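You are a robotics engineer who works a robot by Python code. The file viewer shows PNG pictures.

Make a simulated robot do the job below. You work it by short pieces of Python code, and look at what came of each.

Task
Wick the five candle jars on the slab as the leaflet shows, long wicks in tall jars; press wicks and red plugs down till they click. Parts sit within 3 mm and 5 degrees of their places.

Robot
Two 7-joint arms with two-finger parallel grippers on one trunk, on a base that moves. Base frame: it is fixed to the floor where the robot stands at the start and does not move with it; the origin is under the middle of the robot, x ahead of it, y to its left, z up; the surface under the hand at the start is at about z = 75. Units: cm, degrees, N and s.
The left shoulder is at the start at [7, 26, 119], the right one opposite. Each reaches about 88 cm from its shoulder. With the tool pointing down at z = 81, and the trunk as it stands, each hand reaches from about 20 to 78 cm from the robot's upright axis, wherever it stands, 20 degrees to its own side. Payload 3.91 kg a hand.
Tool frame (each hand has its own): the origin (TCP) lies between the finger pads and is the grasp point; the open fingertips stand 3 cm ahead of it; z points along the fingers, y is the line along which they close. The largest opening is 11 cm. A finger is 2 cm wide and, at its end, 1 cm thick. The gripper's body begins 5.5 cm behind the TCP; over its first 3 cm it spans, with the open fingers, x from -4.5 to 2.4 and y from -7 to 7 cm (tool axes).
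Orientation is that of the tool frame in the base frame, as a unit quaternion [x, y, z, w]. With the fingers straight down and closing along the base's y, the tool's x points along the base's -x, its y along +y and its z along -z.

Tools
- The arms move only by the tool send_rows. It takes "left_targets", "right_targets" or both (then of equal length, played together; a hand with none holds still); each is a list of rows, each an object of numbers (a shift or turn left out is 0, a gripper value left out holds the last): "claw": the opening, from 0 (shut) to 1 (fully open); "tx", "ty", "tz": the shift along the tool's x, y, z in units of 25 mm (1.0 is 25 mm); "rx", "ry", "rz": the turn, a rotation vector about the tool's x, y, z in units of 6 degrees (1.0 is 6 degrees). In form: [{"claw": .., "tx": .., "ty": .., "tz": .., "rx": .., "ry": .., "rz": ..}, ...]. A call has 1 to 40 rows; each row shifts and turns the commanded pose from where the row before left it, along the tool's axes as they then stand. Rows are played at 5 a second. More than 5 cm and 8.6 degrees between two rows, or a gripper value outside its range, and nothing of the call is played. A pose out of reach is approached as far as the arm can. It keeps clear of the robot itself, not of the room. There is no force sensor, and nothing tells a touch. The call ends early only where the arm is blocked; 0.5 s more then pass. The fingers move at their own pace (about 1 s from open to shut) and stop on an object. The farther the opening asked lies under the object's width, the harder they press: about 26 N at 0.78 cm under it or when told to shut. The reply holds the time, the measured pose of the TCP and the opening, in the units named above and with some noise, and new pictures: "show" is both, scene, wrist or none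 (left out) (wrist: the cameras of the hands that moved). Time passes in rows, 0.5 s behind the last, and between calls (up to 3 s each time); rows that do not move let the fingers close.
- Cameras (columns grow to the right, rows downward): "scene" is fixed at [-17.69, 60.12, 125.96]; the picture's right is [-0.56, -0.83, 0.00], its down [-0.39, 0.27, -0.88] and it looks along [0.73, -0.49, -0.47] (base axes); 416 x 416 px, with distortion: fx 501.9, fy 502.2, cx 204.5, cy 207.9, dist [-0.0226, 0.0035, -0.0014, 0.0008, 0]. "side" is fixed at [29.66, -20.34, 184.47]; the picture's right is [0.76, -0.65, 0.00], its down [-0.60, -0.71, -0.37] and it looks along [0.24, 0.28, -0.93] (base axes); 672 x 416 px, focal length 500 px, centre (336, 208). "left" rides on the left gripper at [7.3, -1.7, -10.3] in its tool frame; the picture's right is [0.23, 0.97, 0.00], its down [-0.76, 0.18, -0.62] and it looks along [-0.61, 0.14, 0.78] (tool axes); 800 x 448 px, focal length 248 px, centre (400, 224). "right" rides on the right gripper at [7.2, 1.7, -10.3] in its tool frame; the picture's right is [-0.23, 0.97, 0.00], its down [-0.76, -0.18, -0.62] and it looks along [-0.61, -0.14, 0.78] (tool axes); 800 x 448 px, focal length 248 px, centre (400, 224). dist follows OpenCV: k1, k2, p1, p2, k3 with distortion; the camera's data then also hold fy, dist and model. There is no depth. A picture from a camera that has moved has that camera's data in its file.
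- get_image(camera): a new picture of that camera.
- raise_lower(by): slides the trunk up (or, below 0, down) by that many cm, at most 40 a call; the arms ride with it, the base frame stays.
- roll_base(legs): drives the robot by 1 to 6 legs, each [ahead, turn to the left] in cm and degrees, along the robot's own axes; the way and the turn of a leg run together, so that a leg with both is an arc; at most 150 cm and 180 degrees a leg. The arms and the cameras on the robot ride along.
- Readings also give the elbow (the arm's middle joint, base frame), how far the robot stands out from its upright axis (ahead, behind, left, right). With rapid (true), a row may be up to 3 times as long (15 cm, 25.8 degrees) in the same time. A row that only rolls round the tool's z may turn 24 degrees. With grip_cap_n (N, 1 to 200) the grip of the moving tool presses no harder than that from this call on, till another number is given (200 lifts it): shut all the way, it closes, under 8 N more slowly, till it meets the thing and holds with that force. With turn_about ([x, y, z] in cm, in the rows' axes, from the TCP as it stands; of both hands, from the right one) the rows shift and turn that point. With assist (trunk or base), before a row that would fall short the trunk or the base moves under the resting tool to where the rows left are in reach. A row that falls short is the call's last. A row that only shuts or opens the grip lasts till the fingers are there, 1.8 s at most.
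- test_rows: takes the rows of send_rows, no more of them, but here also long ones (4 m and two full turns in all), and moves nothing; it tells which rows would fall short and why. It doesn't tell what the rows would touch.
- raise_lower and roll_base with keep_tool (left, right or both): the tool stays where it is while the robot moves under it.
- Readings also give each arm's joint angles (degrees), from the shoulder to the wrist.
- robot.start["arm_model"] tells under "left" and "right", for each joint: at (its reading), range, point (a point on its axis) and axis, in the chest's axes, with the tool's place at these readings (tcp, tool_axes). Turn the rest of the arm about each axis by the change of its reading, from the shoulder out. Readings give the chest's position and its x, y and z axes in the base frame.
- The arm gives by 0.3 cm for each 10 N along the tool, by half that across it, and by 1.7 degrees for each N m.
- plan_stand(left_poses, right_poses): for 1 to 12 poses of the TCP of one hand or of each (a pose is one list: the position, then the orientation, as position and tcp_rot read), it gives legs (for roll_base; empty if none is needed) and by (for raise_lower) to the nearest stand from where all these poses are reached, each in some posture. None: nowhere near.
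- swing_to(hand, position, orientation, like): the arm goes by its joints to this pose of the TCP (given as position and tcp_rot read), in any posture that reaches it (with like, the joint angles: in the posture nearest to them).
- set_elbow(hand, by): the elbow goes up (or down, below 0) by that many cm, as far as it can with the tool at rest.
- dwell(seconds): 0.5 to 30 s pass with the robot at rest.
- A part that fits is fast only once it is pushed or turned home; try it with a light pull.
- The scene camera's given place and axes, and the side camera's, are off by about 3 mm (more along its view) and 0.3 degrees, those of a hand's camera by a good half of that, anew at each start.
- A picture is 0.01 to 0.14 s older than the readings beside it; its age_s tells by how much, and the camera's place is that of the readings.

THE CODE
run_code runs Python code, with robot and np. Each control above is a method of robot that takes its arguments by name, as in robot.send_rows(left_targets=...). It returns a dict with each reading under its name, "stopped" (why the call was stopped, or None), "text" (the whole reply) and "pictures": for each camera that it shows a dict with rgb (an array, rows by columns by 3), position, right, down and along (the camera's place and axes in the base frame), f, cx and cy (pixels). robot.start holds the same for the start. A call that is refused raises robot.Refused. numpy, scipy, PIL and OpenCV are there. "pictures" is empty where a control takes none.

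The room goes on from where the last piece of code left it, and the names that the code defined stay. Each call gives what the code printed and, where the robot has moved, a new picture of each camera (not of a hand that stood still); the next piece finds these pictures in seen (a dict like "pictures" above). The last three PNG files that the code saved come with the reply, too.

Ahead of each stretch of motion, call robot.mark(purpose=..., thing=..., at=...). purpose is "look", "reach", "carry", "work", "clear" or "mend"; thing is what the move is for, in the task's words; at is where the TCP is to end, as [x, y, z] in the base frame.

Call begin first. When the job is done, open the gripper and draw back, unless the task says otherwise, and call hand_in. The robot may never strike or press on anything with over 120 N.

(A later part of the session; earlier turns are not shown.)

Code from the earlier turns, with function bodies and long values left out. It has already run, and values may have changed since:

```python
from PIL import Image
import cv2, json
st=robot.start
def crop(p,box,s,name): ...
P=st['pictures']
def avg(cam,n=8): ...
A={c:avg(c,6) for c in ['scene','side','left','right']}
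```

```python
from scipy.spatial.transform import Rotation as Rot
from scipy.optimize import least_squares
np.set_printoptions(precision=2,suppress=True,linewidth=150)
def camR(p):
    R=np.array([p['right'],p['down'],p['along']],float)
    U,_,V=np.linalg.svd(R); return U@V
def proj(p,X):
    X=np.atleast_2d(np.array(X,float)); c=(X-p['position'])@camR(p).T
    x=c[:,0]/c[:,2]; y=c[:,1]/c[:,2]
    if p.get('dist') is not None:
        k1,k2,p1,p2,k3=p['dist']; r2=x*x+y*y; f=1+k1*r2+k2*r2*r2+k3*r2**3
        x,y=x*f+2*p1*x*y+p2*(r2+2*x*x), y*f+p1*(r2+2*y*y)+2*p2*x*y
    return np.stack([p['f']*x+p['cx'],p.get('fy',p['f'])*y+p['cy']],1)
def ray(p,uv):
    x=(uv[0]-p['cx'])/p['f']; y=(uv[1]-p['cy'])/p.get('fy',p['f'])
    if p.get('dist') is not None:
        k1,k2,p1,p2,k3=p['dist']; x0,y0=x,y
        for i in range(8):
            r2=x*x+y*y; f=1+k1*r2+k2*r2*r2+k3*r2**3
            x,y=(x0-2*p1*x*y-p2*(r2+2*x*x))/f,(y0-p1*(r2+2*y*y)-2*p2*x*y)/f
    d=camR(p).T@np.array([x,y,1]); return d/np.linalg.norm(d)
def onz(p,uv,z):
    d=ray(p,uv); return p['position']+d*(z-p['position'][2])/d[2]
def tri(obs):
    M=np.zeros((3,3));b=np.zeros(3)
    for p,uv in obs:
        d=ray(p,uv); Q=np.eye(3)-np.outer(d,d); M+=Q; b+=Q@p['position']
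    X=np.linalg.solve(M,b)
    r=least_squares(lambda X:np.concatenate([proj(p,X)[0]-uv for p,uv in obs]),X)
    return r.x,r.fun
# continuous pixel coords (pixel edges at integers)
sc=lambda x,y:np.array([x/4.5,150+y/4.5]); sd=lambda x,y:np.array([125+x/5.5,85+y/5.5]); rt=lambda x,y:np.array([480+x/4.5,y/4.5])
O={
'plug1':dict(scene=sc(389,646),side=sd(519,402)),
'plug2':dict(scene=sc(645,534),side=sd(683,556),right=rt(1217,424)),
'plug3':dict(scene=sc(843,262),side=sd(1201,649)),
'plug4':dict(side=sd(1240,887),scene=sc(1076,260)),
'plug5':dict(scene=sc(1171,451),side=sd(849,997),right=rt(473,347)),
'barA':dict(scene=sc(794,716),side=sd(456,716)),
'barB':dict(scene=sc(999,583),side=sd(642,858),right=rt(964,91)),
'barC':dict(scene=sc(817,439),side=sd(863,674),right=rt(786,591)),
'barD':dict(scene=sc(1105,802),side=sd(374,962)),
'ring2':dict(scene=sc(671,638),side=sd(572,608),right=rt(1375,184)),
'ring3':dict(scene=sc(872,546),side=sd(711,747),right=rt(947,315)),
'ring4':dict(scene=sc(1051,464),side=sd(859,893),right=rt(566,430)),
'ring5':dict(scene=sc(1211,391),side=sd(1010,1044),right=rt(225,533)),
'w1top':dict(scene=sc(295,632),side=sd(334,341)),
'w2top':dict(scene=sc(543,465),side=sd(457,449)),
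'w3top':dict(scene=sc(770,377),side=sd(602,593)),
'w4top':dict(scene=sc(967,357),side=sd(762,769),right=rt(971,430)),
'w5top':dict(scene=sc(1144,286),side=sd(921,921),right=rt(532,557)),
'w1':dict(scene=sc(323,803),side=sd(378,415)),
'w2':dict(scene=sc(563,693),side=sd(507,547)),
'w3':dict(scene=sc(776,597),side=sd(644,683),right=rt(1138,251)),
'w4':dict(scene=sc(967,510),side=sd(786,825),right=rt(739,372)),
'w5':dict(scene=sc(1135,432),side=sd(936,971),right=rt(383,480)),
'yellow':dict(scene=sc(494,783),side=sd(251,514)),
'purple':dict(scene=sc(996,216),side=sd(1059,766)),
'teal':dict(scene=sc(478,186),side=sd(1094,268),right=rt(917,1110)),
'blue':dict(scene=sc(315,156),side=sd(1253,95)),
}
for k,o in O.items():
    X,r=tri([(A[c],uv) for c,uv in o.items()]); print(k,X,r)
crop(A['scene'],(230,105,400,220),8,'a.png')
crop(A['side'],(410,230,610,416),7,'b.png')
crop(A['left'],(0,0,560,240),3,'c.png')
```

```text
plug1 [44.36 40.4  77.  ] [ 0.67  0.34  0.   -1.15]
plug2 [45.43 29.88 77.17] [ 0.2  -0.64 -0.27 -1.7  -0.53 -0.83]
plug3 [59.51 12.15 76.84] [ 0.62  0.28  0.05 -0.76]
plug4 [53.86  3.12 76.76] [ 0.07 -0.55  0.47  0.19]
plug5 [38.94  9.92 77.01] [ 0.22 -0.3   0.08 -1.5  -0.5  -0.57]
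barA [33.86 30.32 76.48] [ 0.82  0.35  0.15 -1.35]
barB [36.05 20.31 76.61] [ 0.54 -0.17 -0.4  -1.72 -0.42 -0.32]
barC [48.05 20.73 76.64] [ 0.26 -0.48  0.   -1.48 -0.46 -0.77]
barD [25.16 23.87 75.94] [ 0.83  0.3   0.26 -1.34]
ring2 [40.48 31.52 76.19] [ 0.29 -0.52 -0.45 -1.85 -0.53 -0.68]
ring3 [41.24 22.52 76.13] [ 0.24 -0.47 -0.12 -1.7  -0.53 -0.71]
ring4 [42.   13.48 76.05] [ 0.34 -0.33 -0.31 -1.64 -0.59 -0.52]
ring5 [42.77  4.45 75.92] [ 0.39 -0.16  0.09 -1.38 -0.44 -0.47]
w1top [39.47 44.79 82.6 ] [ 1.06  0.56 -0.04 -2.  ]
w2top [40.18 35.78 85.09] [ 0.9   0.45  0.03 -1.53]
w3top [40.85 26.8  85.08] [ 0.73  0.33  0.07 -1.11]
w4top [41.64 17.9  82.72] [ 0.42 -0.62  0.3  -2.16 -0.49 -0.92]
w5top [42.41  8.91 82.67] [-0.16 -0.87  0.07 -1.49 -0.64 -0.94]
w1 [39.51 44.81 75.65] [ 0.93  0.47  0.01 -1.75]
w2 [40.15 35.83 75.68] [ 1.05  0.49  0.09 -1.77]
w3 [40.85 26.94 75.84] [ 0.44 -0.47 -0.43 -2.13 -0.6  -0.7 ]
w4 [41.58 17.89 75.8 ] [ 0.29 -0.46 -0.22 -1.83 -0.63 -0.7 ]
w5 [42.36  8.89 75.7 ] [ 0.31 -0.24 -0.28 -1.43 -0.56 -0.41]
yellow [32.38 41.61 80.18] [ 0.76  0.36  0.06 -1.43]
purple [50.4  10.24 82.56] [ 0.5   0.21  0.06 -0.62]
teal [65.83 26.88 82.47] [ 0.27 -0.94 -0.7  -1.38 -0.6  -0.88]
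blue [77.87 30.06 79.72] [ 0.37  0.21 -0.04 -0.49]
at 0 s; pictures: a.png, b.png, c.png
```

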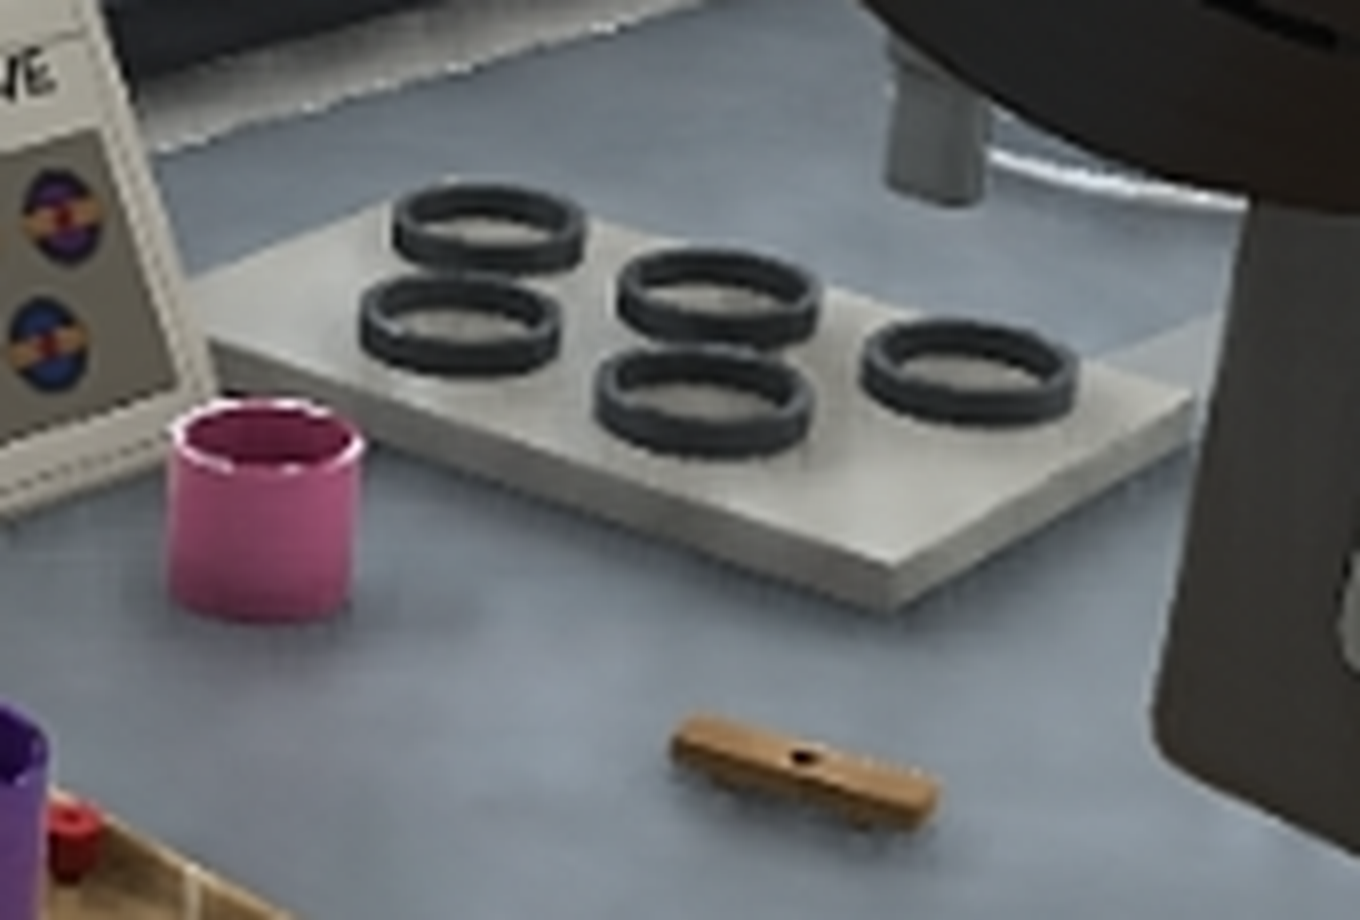

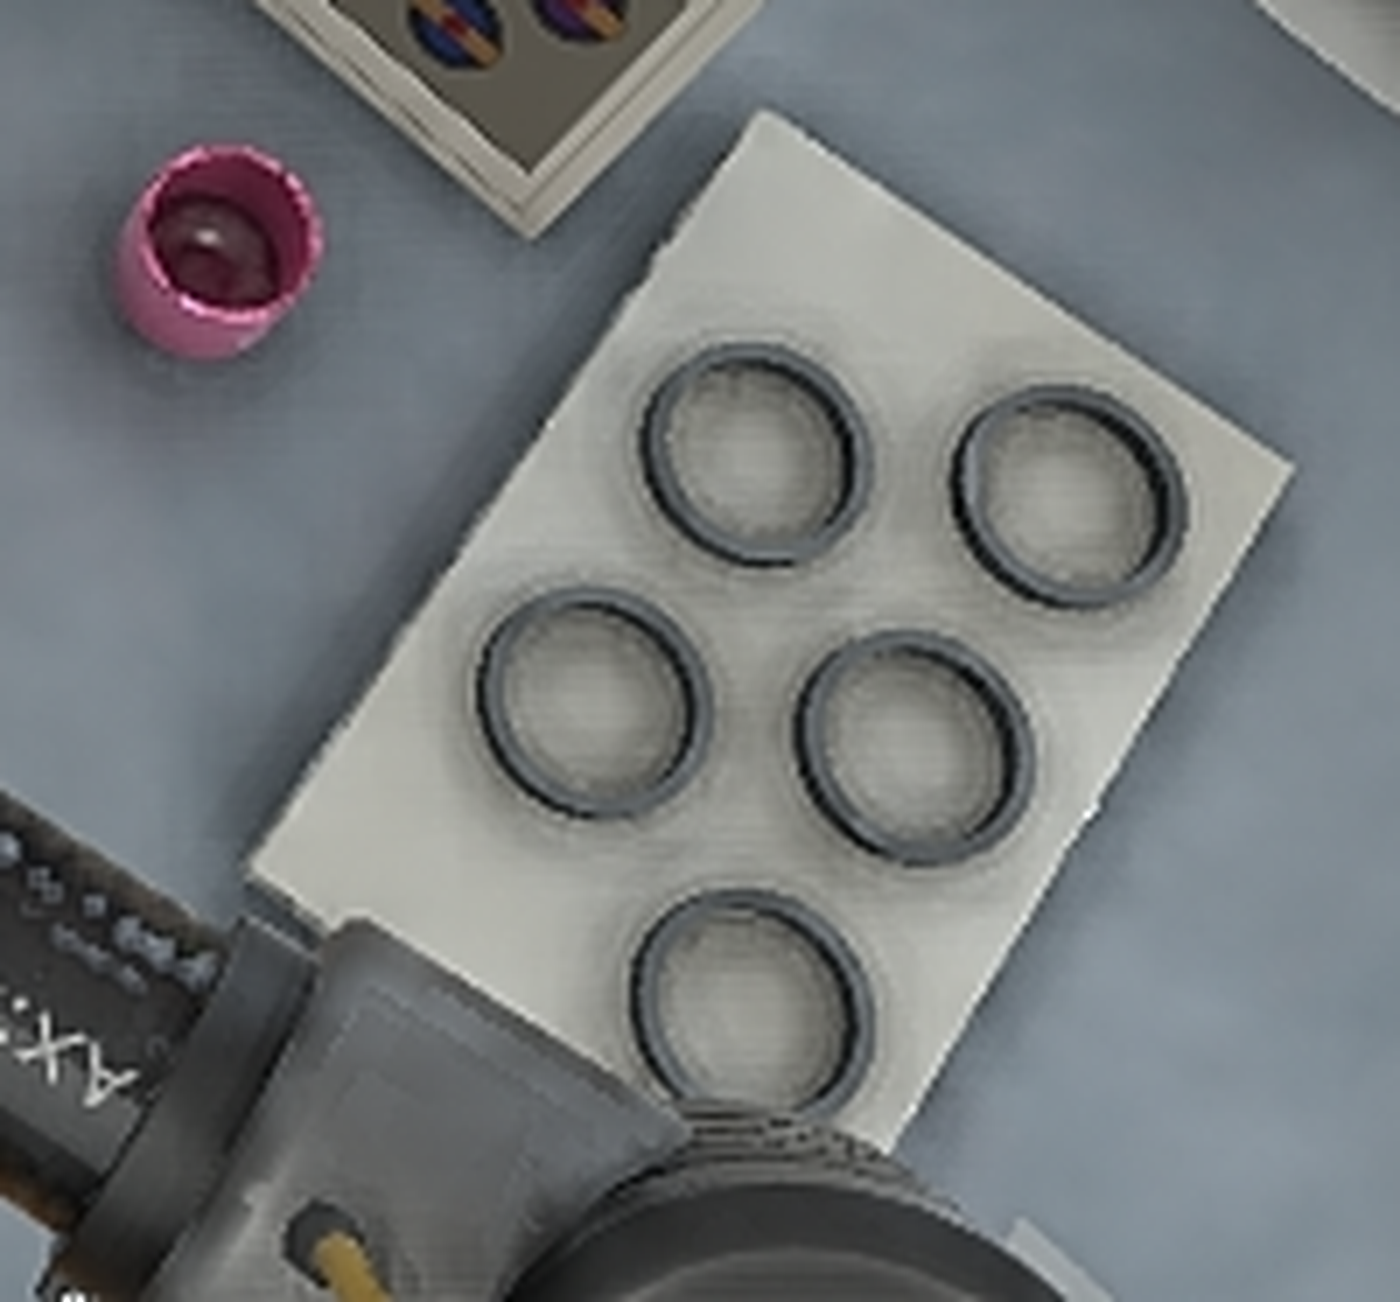

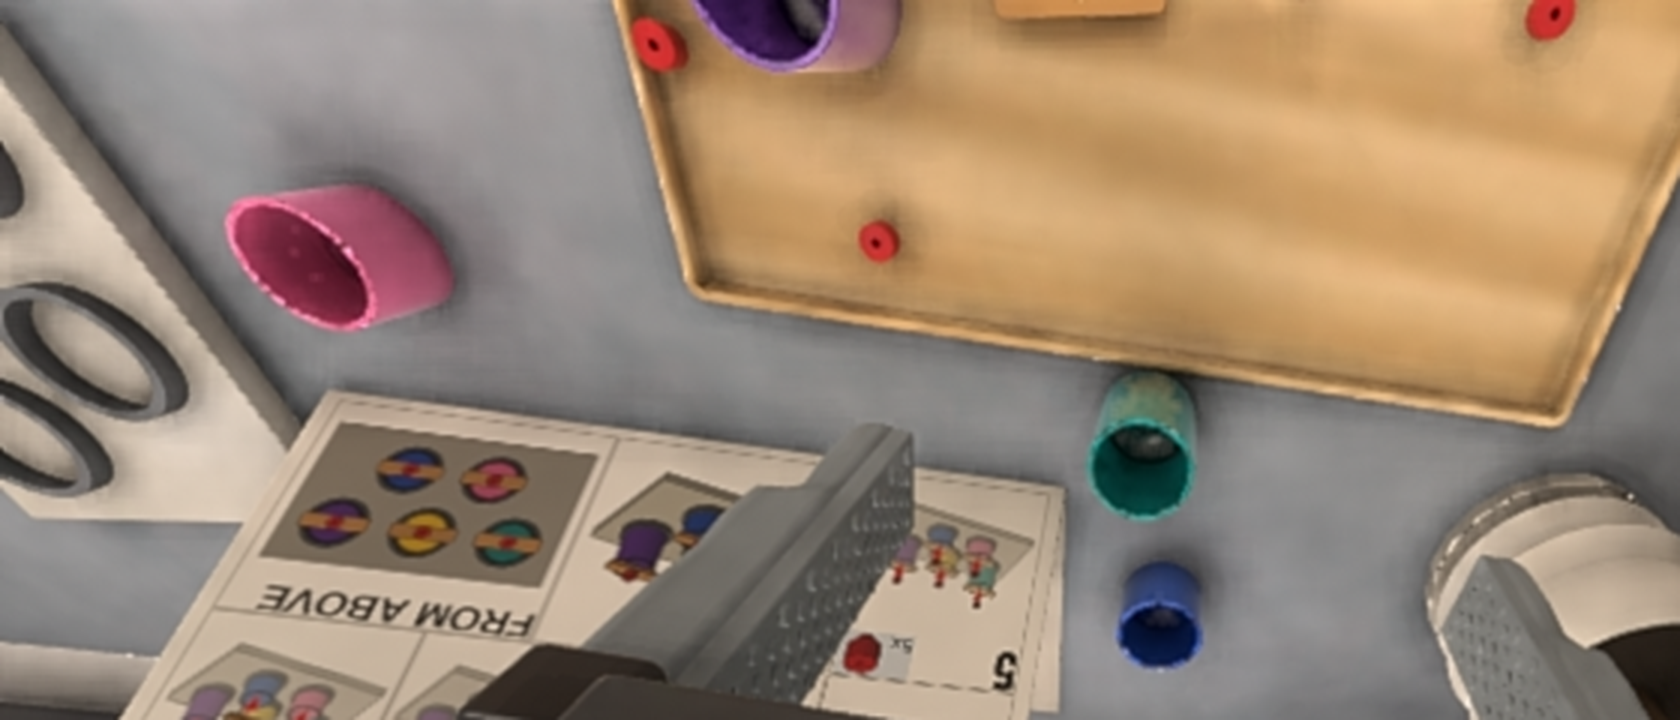

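```python
sc2=lambda x,y:np.array([230+x/8,105+y/8]); sd2=lambda x,y:np.array([410+x/7,230+y/7]); lf=lambda x,y:np.array([x/3,y/3])
O['plug1']['left']=lf(1555,14); O['plug3']['left']=lf(876,242); O['plug4']['left']=lf(654,45)
O['teal']['left']=lf(1141,469); O['blue']['left']=lf(1159,630)
O['pink']=dict(scene=sc2(266,434),side=sd2(229,231),left=lf(302,263))
O['slabNL']=dict(scene=sc2(891,566),side=sd2(251,868))
O['slabFR']=dict(side=sd2(1294,467),left=lf(35,517))
O['S_fl']=dict(scene=sc2(461,309),side=sd2(762,451),left=lf(92,349))
O['S_nl']=dict(scene=sc2(704,384),side=sd2(600,700))
O['S_fr']=dict(scene=sc2(489,214),side=sd2(1076,494))
O['S_mr']=dict(scene=sc2(720,282),side=sd2(921,745))
O['S_nr']=dict(scene=sc2(969,356),side=sd2(757,1005))
O['barE']=dict(scene=sc2(804,757),right=np.array([384.7,180.]))
O['trayFR']=dict(side=sd(1428,748),left=lf(696,291),right=rt(135,1072))
O['trayFL']=dict(side=sd(680,75),left=lf(1560,419))
O['trayNL']=dict(side=sd(66,565),scene=sc(436,1115))
O['trayNR']=dict(side=sd(808,1357),scene=sc(1533,500))
def adj(p,d):
    q=dict(p); R=camR(p)@Rot.from_rotvec(np.radians(d[3:6])).as_matrix().T
    q['position']=p['position']+d[:3]; q['right'],q['down'],q['along']=R; return q
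cams=['scene','side','left','right']; keys=list(O)
X0=np.array([tri([(A[c],uv) for c,uv in O[k].items()])[0] for k in keys])
def res(v):
    C={c:adj(A[c],v[6*i:6*i+6]) for i,c in enumerate(cams)}; X=v[24:].reshape(-1,3); r=[]
    for k,x in zip(keys,X):
        for c,uv in O[k].items(): r+=list((proj(C[c],x)[0]-uv)/0.3)
    for i,c in enumerate(cams):
        s=1 if i<2 else .6
        r+=list(v[6*i:6*i+3]/(0.25*s))+list(v[6*i+3:6*i+6]/(0.22*s))
    D=dict(zip(keys,X))
    for grp in [['plug%d'%i for i in range(1,6)],['barA','barB','barC'],['ring2','ring3','ring4','ring5'],['w1','w2','w3','w4','w5'],['S_fl','S_nl','S_fr','S_mr','S_nr'],['barD','barE'],['trayFR','trayFL','trayNL','trayNR'],['slabNL','slabFR'],['pink','blue']]:
        z=np.array([D[g][2] for g in grp]); r+=list((z-z.mean())/0.04)
    return np.array(r)
s=least_squares(res,np.concatenate([np.zeros(24),X0.ravel()]),loss='soft_l1')
dC={c:s.x[6*i:6*i+6] for i,c in enumerate(cams)}; print(dC)
C={c:adj(A[c],dC[c]) for c in cams}
W=dict(zip(keys,s.x[24:].reshape(-1,3)))
for k in keys: print(k,W[k],np.concatenate([proj(C[c],W[k])[0]-uv for c,uv in O[k].items()]))
```

```text
{'scene': array([-0.03, -0.45,  0.1 , -0.14, -0.05,  0.08]), 'side': array([ 0.1 , -0.12, -0.02,  0.14,  0.  , -0.07]), 'left': array([ 0.03,  0.14,  0.05, -0.08, -0.07, -0.16]), 'right': array([-0.05,  0.01, -0.08, -0.1 , -0.08,  0.02])}
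plug1 [44.27 40.08 77.41] [-0.15  0.05 -0.13  0.18 -0.12  0.02]
plug2 [45.35 29.53 77.4 ] [-0.09 -0.06  0.01  0.08 -0.02 -0.04]
plug3 [59.38 11.95 77.39] [ 0.09 -0.17  0.05  0.07  0.14 -0.01]
plug4 [53.82  2.95 77.39] [ 0.38  0.06 -0.24 -0.57  0.12 -0.25]
plug5 [38.85  9.65 77.4 ] [-0.12 -0.05  0.2   0.07  0.01 -0.1 ]
barA [33.8  30.03 76.94] [-0.01  0.03  0.03  0.02]
barB [36.   19.95 76.92] [ 0.25  0.11 -0.    0.06  0.13  0.17]
barC [47.93 20.43 76.94] [-0.07  0.05  0.12  0.13  0.03 -0.01]
barD [25.12 23.62 76.41] [-0.05  0.07  0.08  0.08]
ring2 [40.43 31.14 76.41] [-0.01  0.01 -0.04  0.01 -0.01  0.01]
ring3 [41.17 22.18 76.41] [-0.09 -0.    0.17  0.02 -0.02 -0.09]
ring4 [41.9  13.21 76.41] [ 0.01  0.01 -0.2  -0.06 -0.06  0.04]
ring5 [42.63  4.25 76.4 ] [ 0.1  -0.05 -0.02  0.03  0.08  0.06]
w1top [39.43 44.44 82.96] [ 0.16  0.08 -0.01 -0.6 ]
w2top [40.13 35.47 85.47] [ 0.1   0.05  0.   -0.2 ]
w3top [40.79 26.53 85.5 ] [-0.06 -0.03 -0.01  0.1 ]
w4top [41.56 17.59 82.97] [ 0.14  0.04  0.49 -0.39  0.02 -0.1 ]
w5top [42.3   8.67 83.  ] [-0.5  -0.32  0.04  0.08 -0.08 -0.19]
w1 [39.42 44.45 76.09] [ 0.13 -0.05 -0.13 -0.33]
w2 [40.09 35.52 76.11] [ 0.17  0.13  0.06 -0.48]
w3 [40.79 26.57 76.1 ] [ 0.12 -0.03 -0.08 -0.36 -0.03 -0.02]
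w4 [41.49 17.58 76.11] [-0.07 -0.03 -0.01 -0.19 -0.12 -0.12]
w5 [42.24  8.65 76.11] [-0.03  0.04 -0.27  0.05 -0.05  0.1 ]
yellow [32.33 41.26 80.57] [-0.06 -0.03 -0.    0.12]
purple [50.31 10.07 83.04] [-0.19 -0.07 -0.02  0.26]
teal [65.67 26.62 82.68] [-0.1  -0.14 -0.85  0.12 -0.18  0.14  0.09 -0.03]
blue [77.67 29.77 80.15] [ 0.05  0.04 -0.17  0.51  0.03  1.77]
pink [ 65.68 -13.3   80.15] [ 0.25 -0.11 -0.29  0.31  0.05  0.26]
slabNL [ 53.6  -27.29  76.98] [ 0.13 -0.35 -0.07 -0.09]
slabFR [ 86.6  -39.73  77.02] [ 0.28 -0.09  0.13 -0.76]
S_fl [ 73.86 -28.53  78.1 ] [-0.12  0.38 -0.77 -0.08 -1.42  1.35]
S_nl [ 64.69 -30.56  78.14] [ 0.01  0.14  0.04 -0.02]
S_fr [ 80.26 -35.72  78.14] [ 0.08  0.19  0.04 -0.07]
S_mr [ 70.96 -37.62  78.14] [-0.01  0.13  0.03 -0.  ]
S_nr [ 61.73 -39.43  78.14] [-0.23  0.06 -0.    0.16]
barE [ 47.07 -16.87  76.39] [ 0.08 -0.17  0.06 -0.02]
trayFR [63.89  2.54 76.75] [ 0.4   0.19  0.04 -0.28  0.64  0.71]
trayFL [59.92 49.53 76.76] [-0.14 -0.11 -0.11 -0.02]
trayNL [25.06 46.67 76.77] [-0.    0.02 -0.01 -0.  ]
trayNR [28.97 -0.32 76.78] [ 0.2  -0.15  0.11  0.33]
at 0 s; pictures: none, as the robot has not moved
```

```python
def warp(p,org,ex,ey,w,h,res,interp=cv2.INTER_CUBIC):
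    u,v=np.meshgrid((np.arange(int(w/res))+.5)*res,(np.arange(int(h/res))+.5)*res)
    X=np.array(org)+u[...,None]*np.array(ex)+v[...,None]*np.array(ey)
    uv=proj(p,X.reshape(-1,3)).reshape(u.shape+(2,))-.5
    return cv2.remap(p['rgb'],uv[...,0].astype(np.float32),uv[...,1].astype(np.float32),interp)
s1=lambda x,y:np.array([70+x/6,40+y/6]); s2=lambda x,y:np.array([340+x/5,30+y/5]); s3=lambda x,y:np.array([x/4,110+y/4])
TR,_=tri([(C['scene'],s1(922,48)),(C['side'],s2(1183,703))]);print(TR,_)
BR,_=tri([(C['left'],s3(440,80)),(C['side'],s2(730,1168))]);print(BR,_)
BL,_=tri([(C['left'],s3(1418,208)),(C['side'],s2(60,590))]);print(BL,_)
TL=TR+BL-BR; print(TL)
ex=(BR-BL)/np.linalg.norm(BR-BL); ey=(BR-TR)/np.linalg.norm(BR-TR)
w,h=np.linalg.norm(BR-BL),np.linalg.norm(BR-TR);print(w,h,ex@ey)
a=warp(C['side'],TL,ex,ey,w,h,.027); b=warp(C['scene'],TL,ex,ey,w,h,.027)
Image.fromarray(a).save('a.png');Image.fromarray(b).save('b.png')
t=warp(C['side'],[110,90,75.1],[0,-1,0],[-1,0,0],160,110,.11)
for x in range(0,111,10): cv2.line(t,(0,int((110-x)/.11)),(2000,int((110-x)/.11)),(255,255,0),1); cv2.putText(t,str(x),(2,int((110-x)/.11)-2),0,.5,(255,0,0),1)
for y in range(-70,91,10): cv2.line(t,(int((90-y)/.11),0),(int((90-y)/.11),2000),(255,255,0),1); cv2.putText(t,str(y),(int((90-y)/.11)+2,14),0,.5,(255,0,0),1)
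Image.fromarray(t).save('c.png')
```

```text
[ 89.55 -18.31 101.44] [-0.35 -0.18 -0.    0.28]
[ 74.49 -19.38  75.85] [-0.01  0.14 -0.12  0.15]
[71.   22.2  75.63] [ 0.    0.07 -0.05  0.08]
[ 86.06  23.27 101.22]
41.73043933661681 29.715725443360455 -0.011012743138829967
at 0 s; pictures: a.png, b.png, c.png
```

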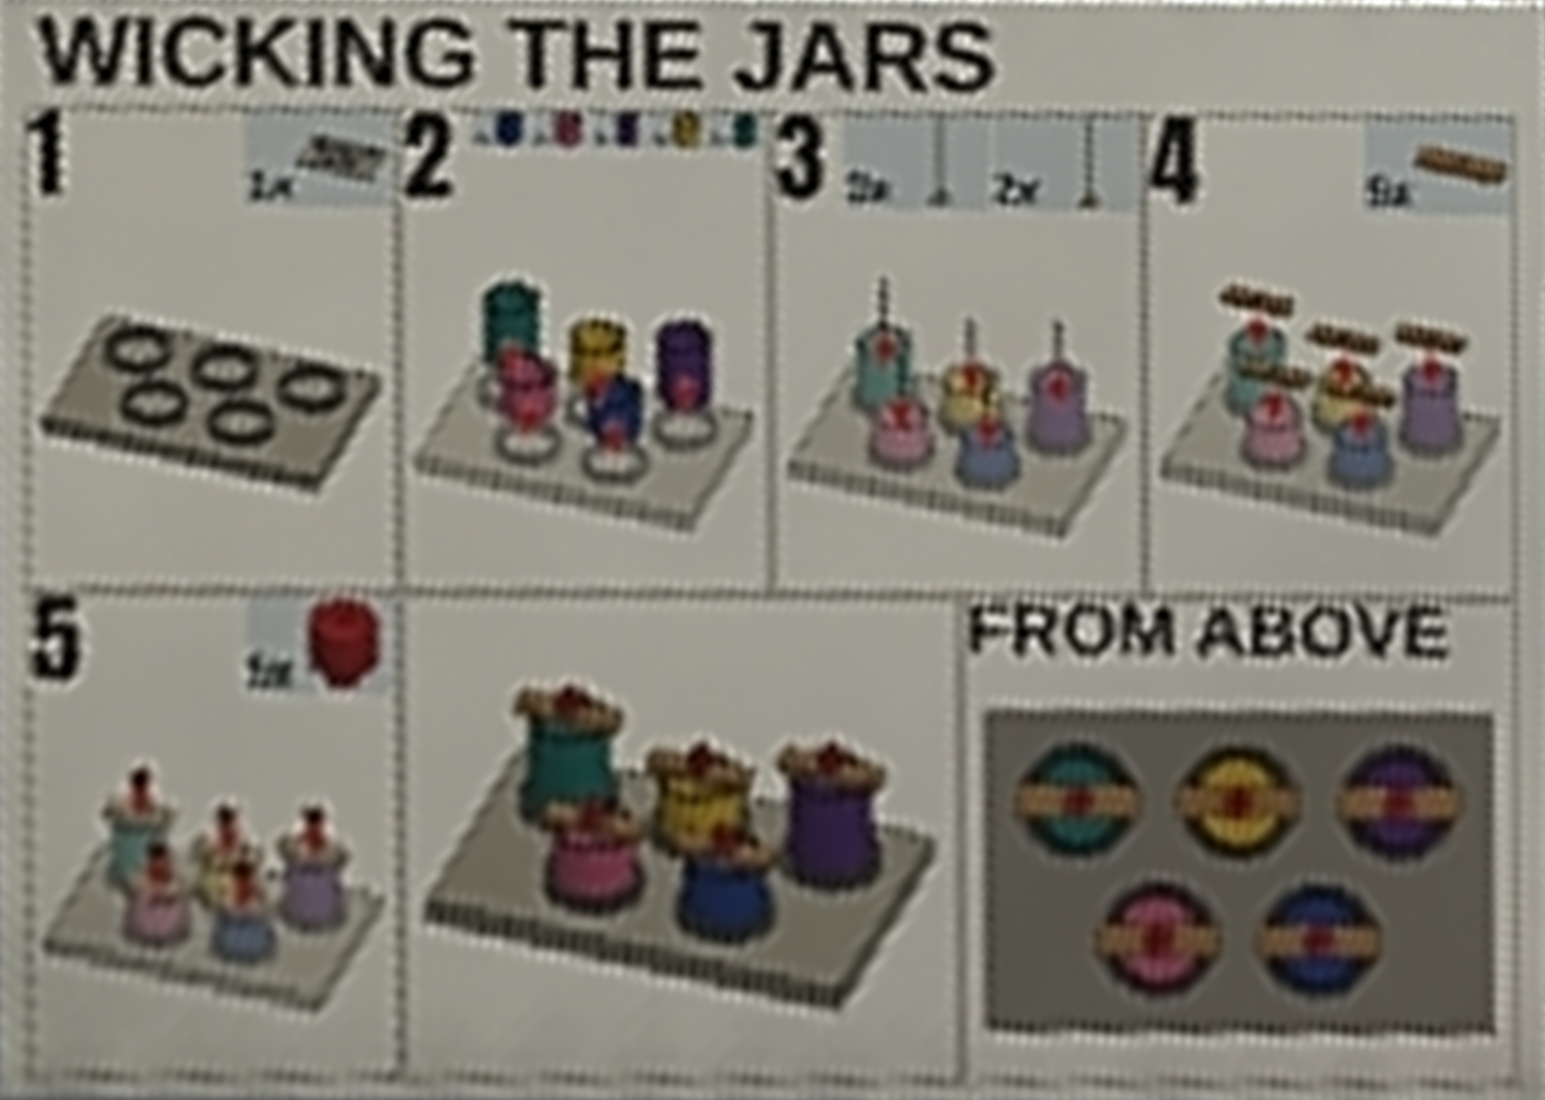

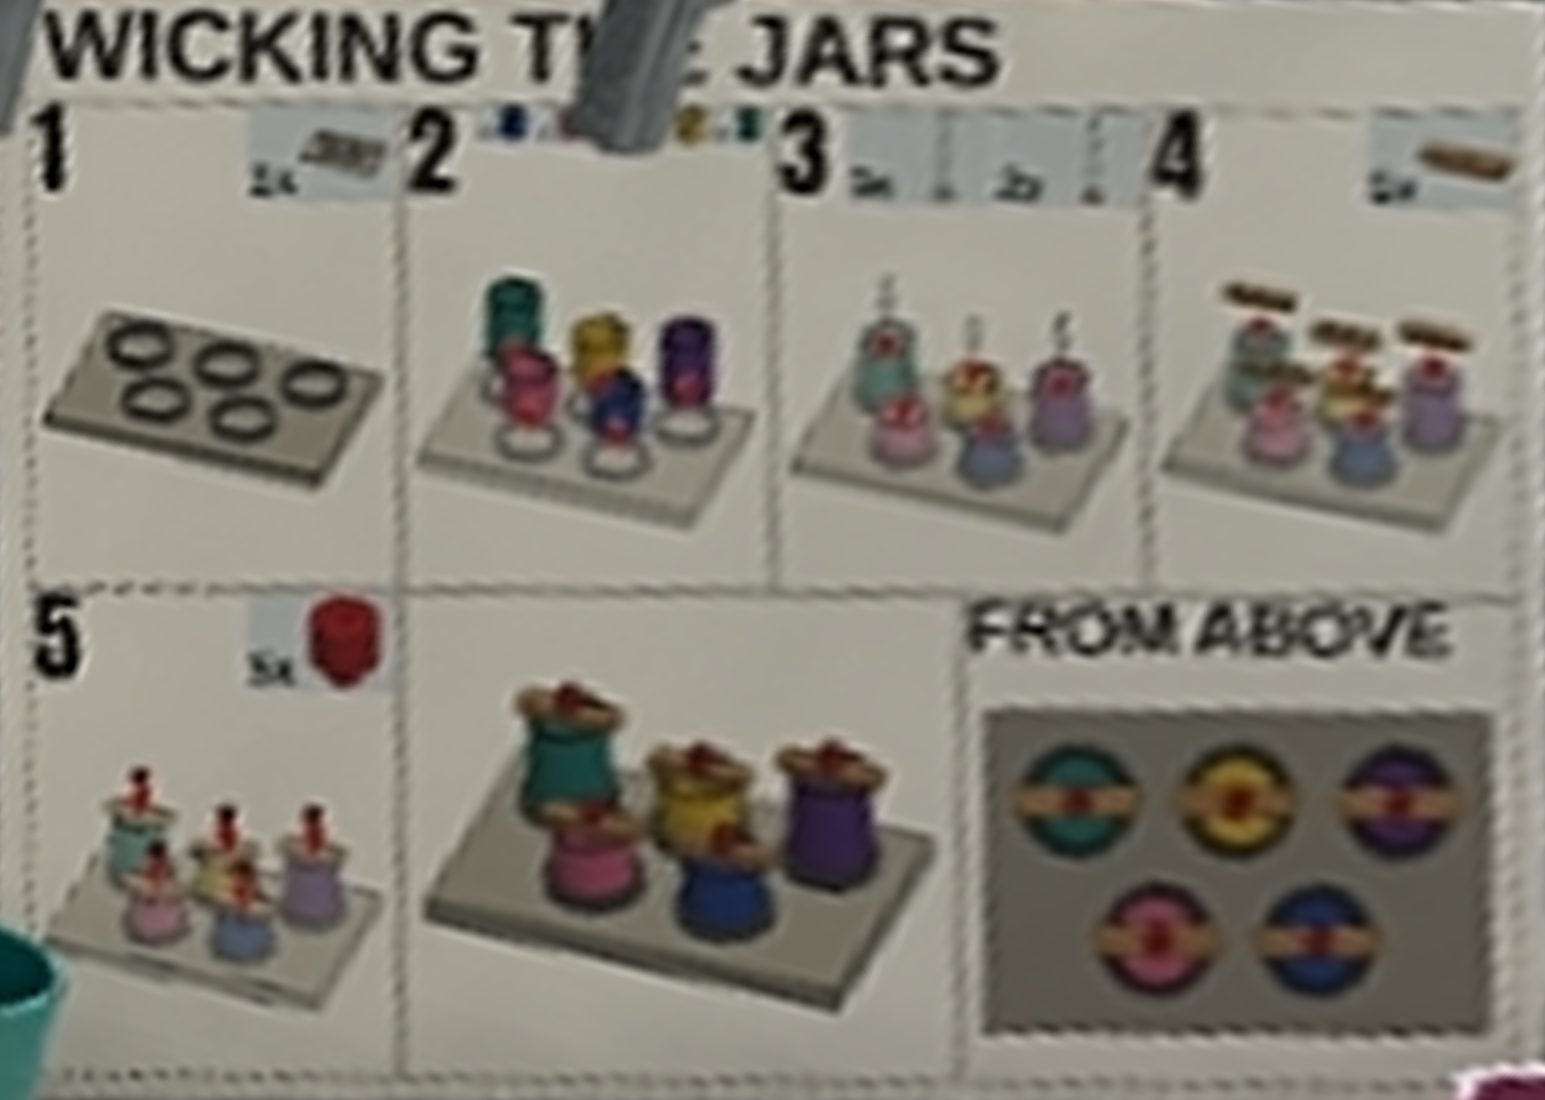

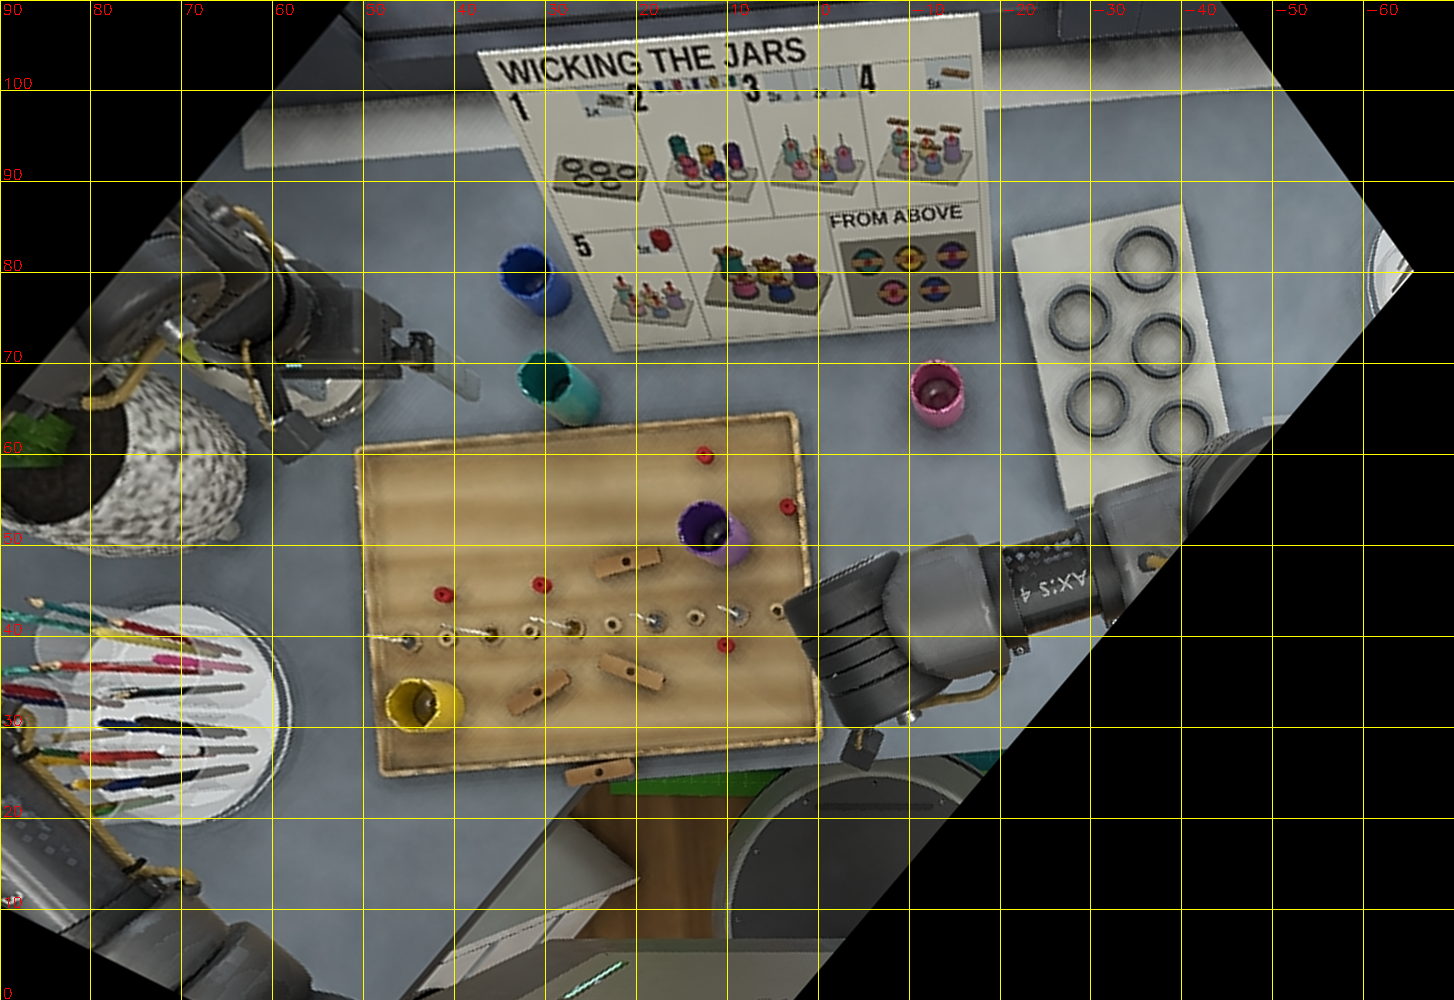

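```python
def Rtool(yaw,tilt=0):
    # yaw 0: tool x = -X, y=+Y, z=-Z
    return Rot.from_euler('z',yaw,degrees=True)*Rot.from_quat([0,1,0,0])
def pose(p,yaw): return [float(x) for x in p]+[float(x) for x in Rtool(yaw).as_quat()]
pts=[(80.26,-35.72,85,11),(80.26,-35.72,96,11),(61.73,-39.43,85,11),(73.86,-28.53,84,11),(77.67,29.77,80,0),(39.4,44.4,84,0),(32.3,41.3,80,0),(25.1,23.6,78.5,95),(47.1,-16.9,78.5,0),(65.7,-13.3,80,0),(42.2,8.65,84,0)]
for h in ['left','right']:
    for sub in [pts,pts[:4]+pts[5:],pts[:4]]:
        r=robot.plan_stand(**{h+'_poses':[pose(p[:3],p[3]) for p in sub]}); print(h,len(sub),r['text'])
crop(A['right'],(0,0,800,448),2,'a.png')
crop(A['side'],(0,200,420,416),3.6,'b.png')
crop(A['scene'],(180,200,416,416),5,'c.png')
```

```text
left 11 legs: None
by: None
left 10 legs: [[0.0, -90.0], [15.0, 0.0], [0.0, 30.0]]
by: 0.0
left 4 legs: [[0.0, -73.3], [78.3, 0.0], [0.0, 73.3]]
by: 0.0
right 11 legs: None
by: None
right 10 legs: [[0.0, -90.0], [7.5, 0.0], [0.0, 150.0]]
by: 0.0
right 4 legs: [[0.0, -90.0], [22.5, 0.0], [0.0, 150.0]]
by: -10.0
at 0 s; pictures: scene, side, a.png, b.png, c.png
```

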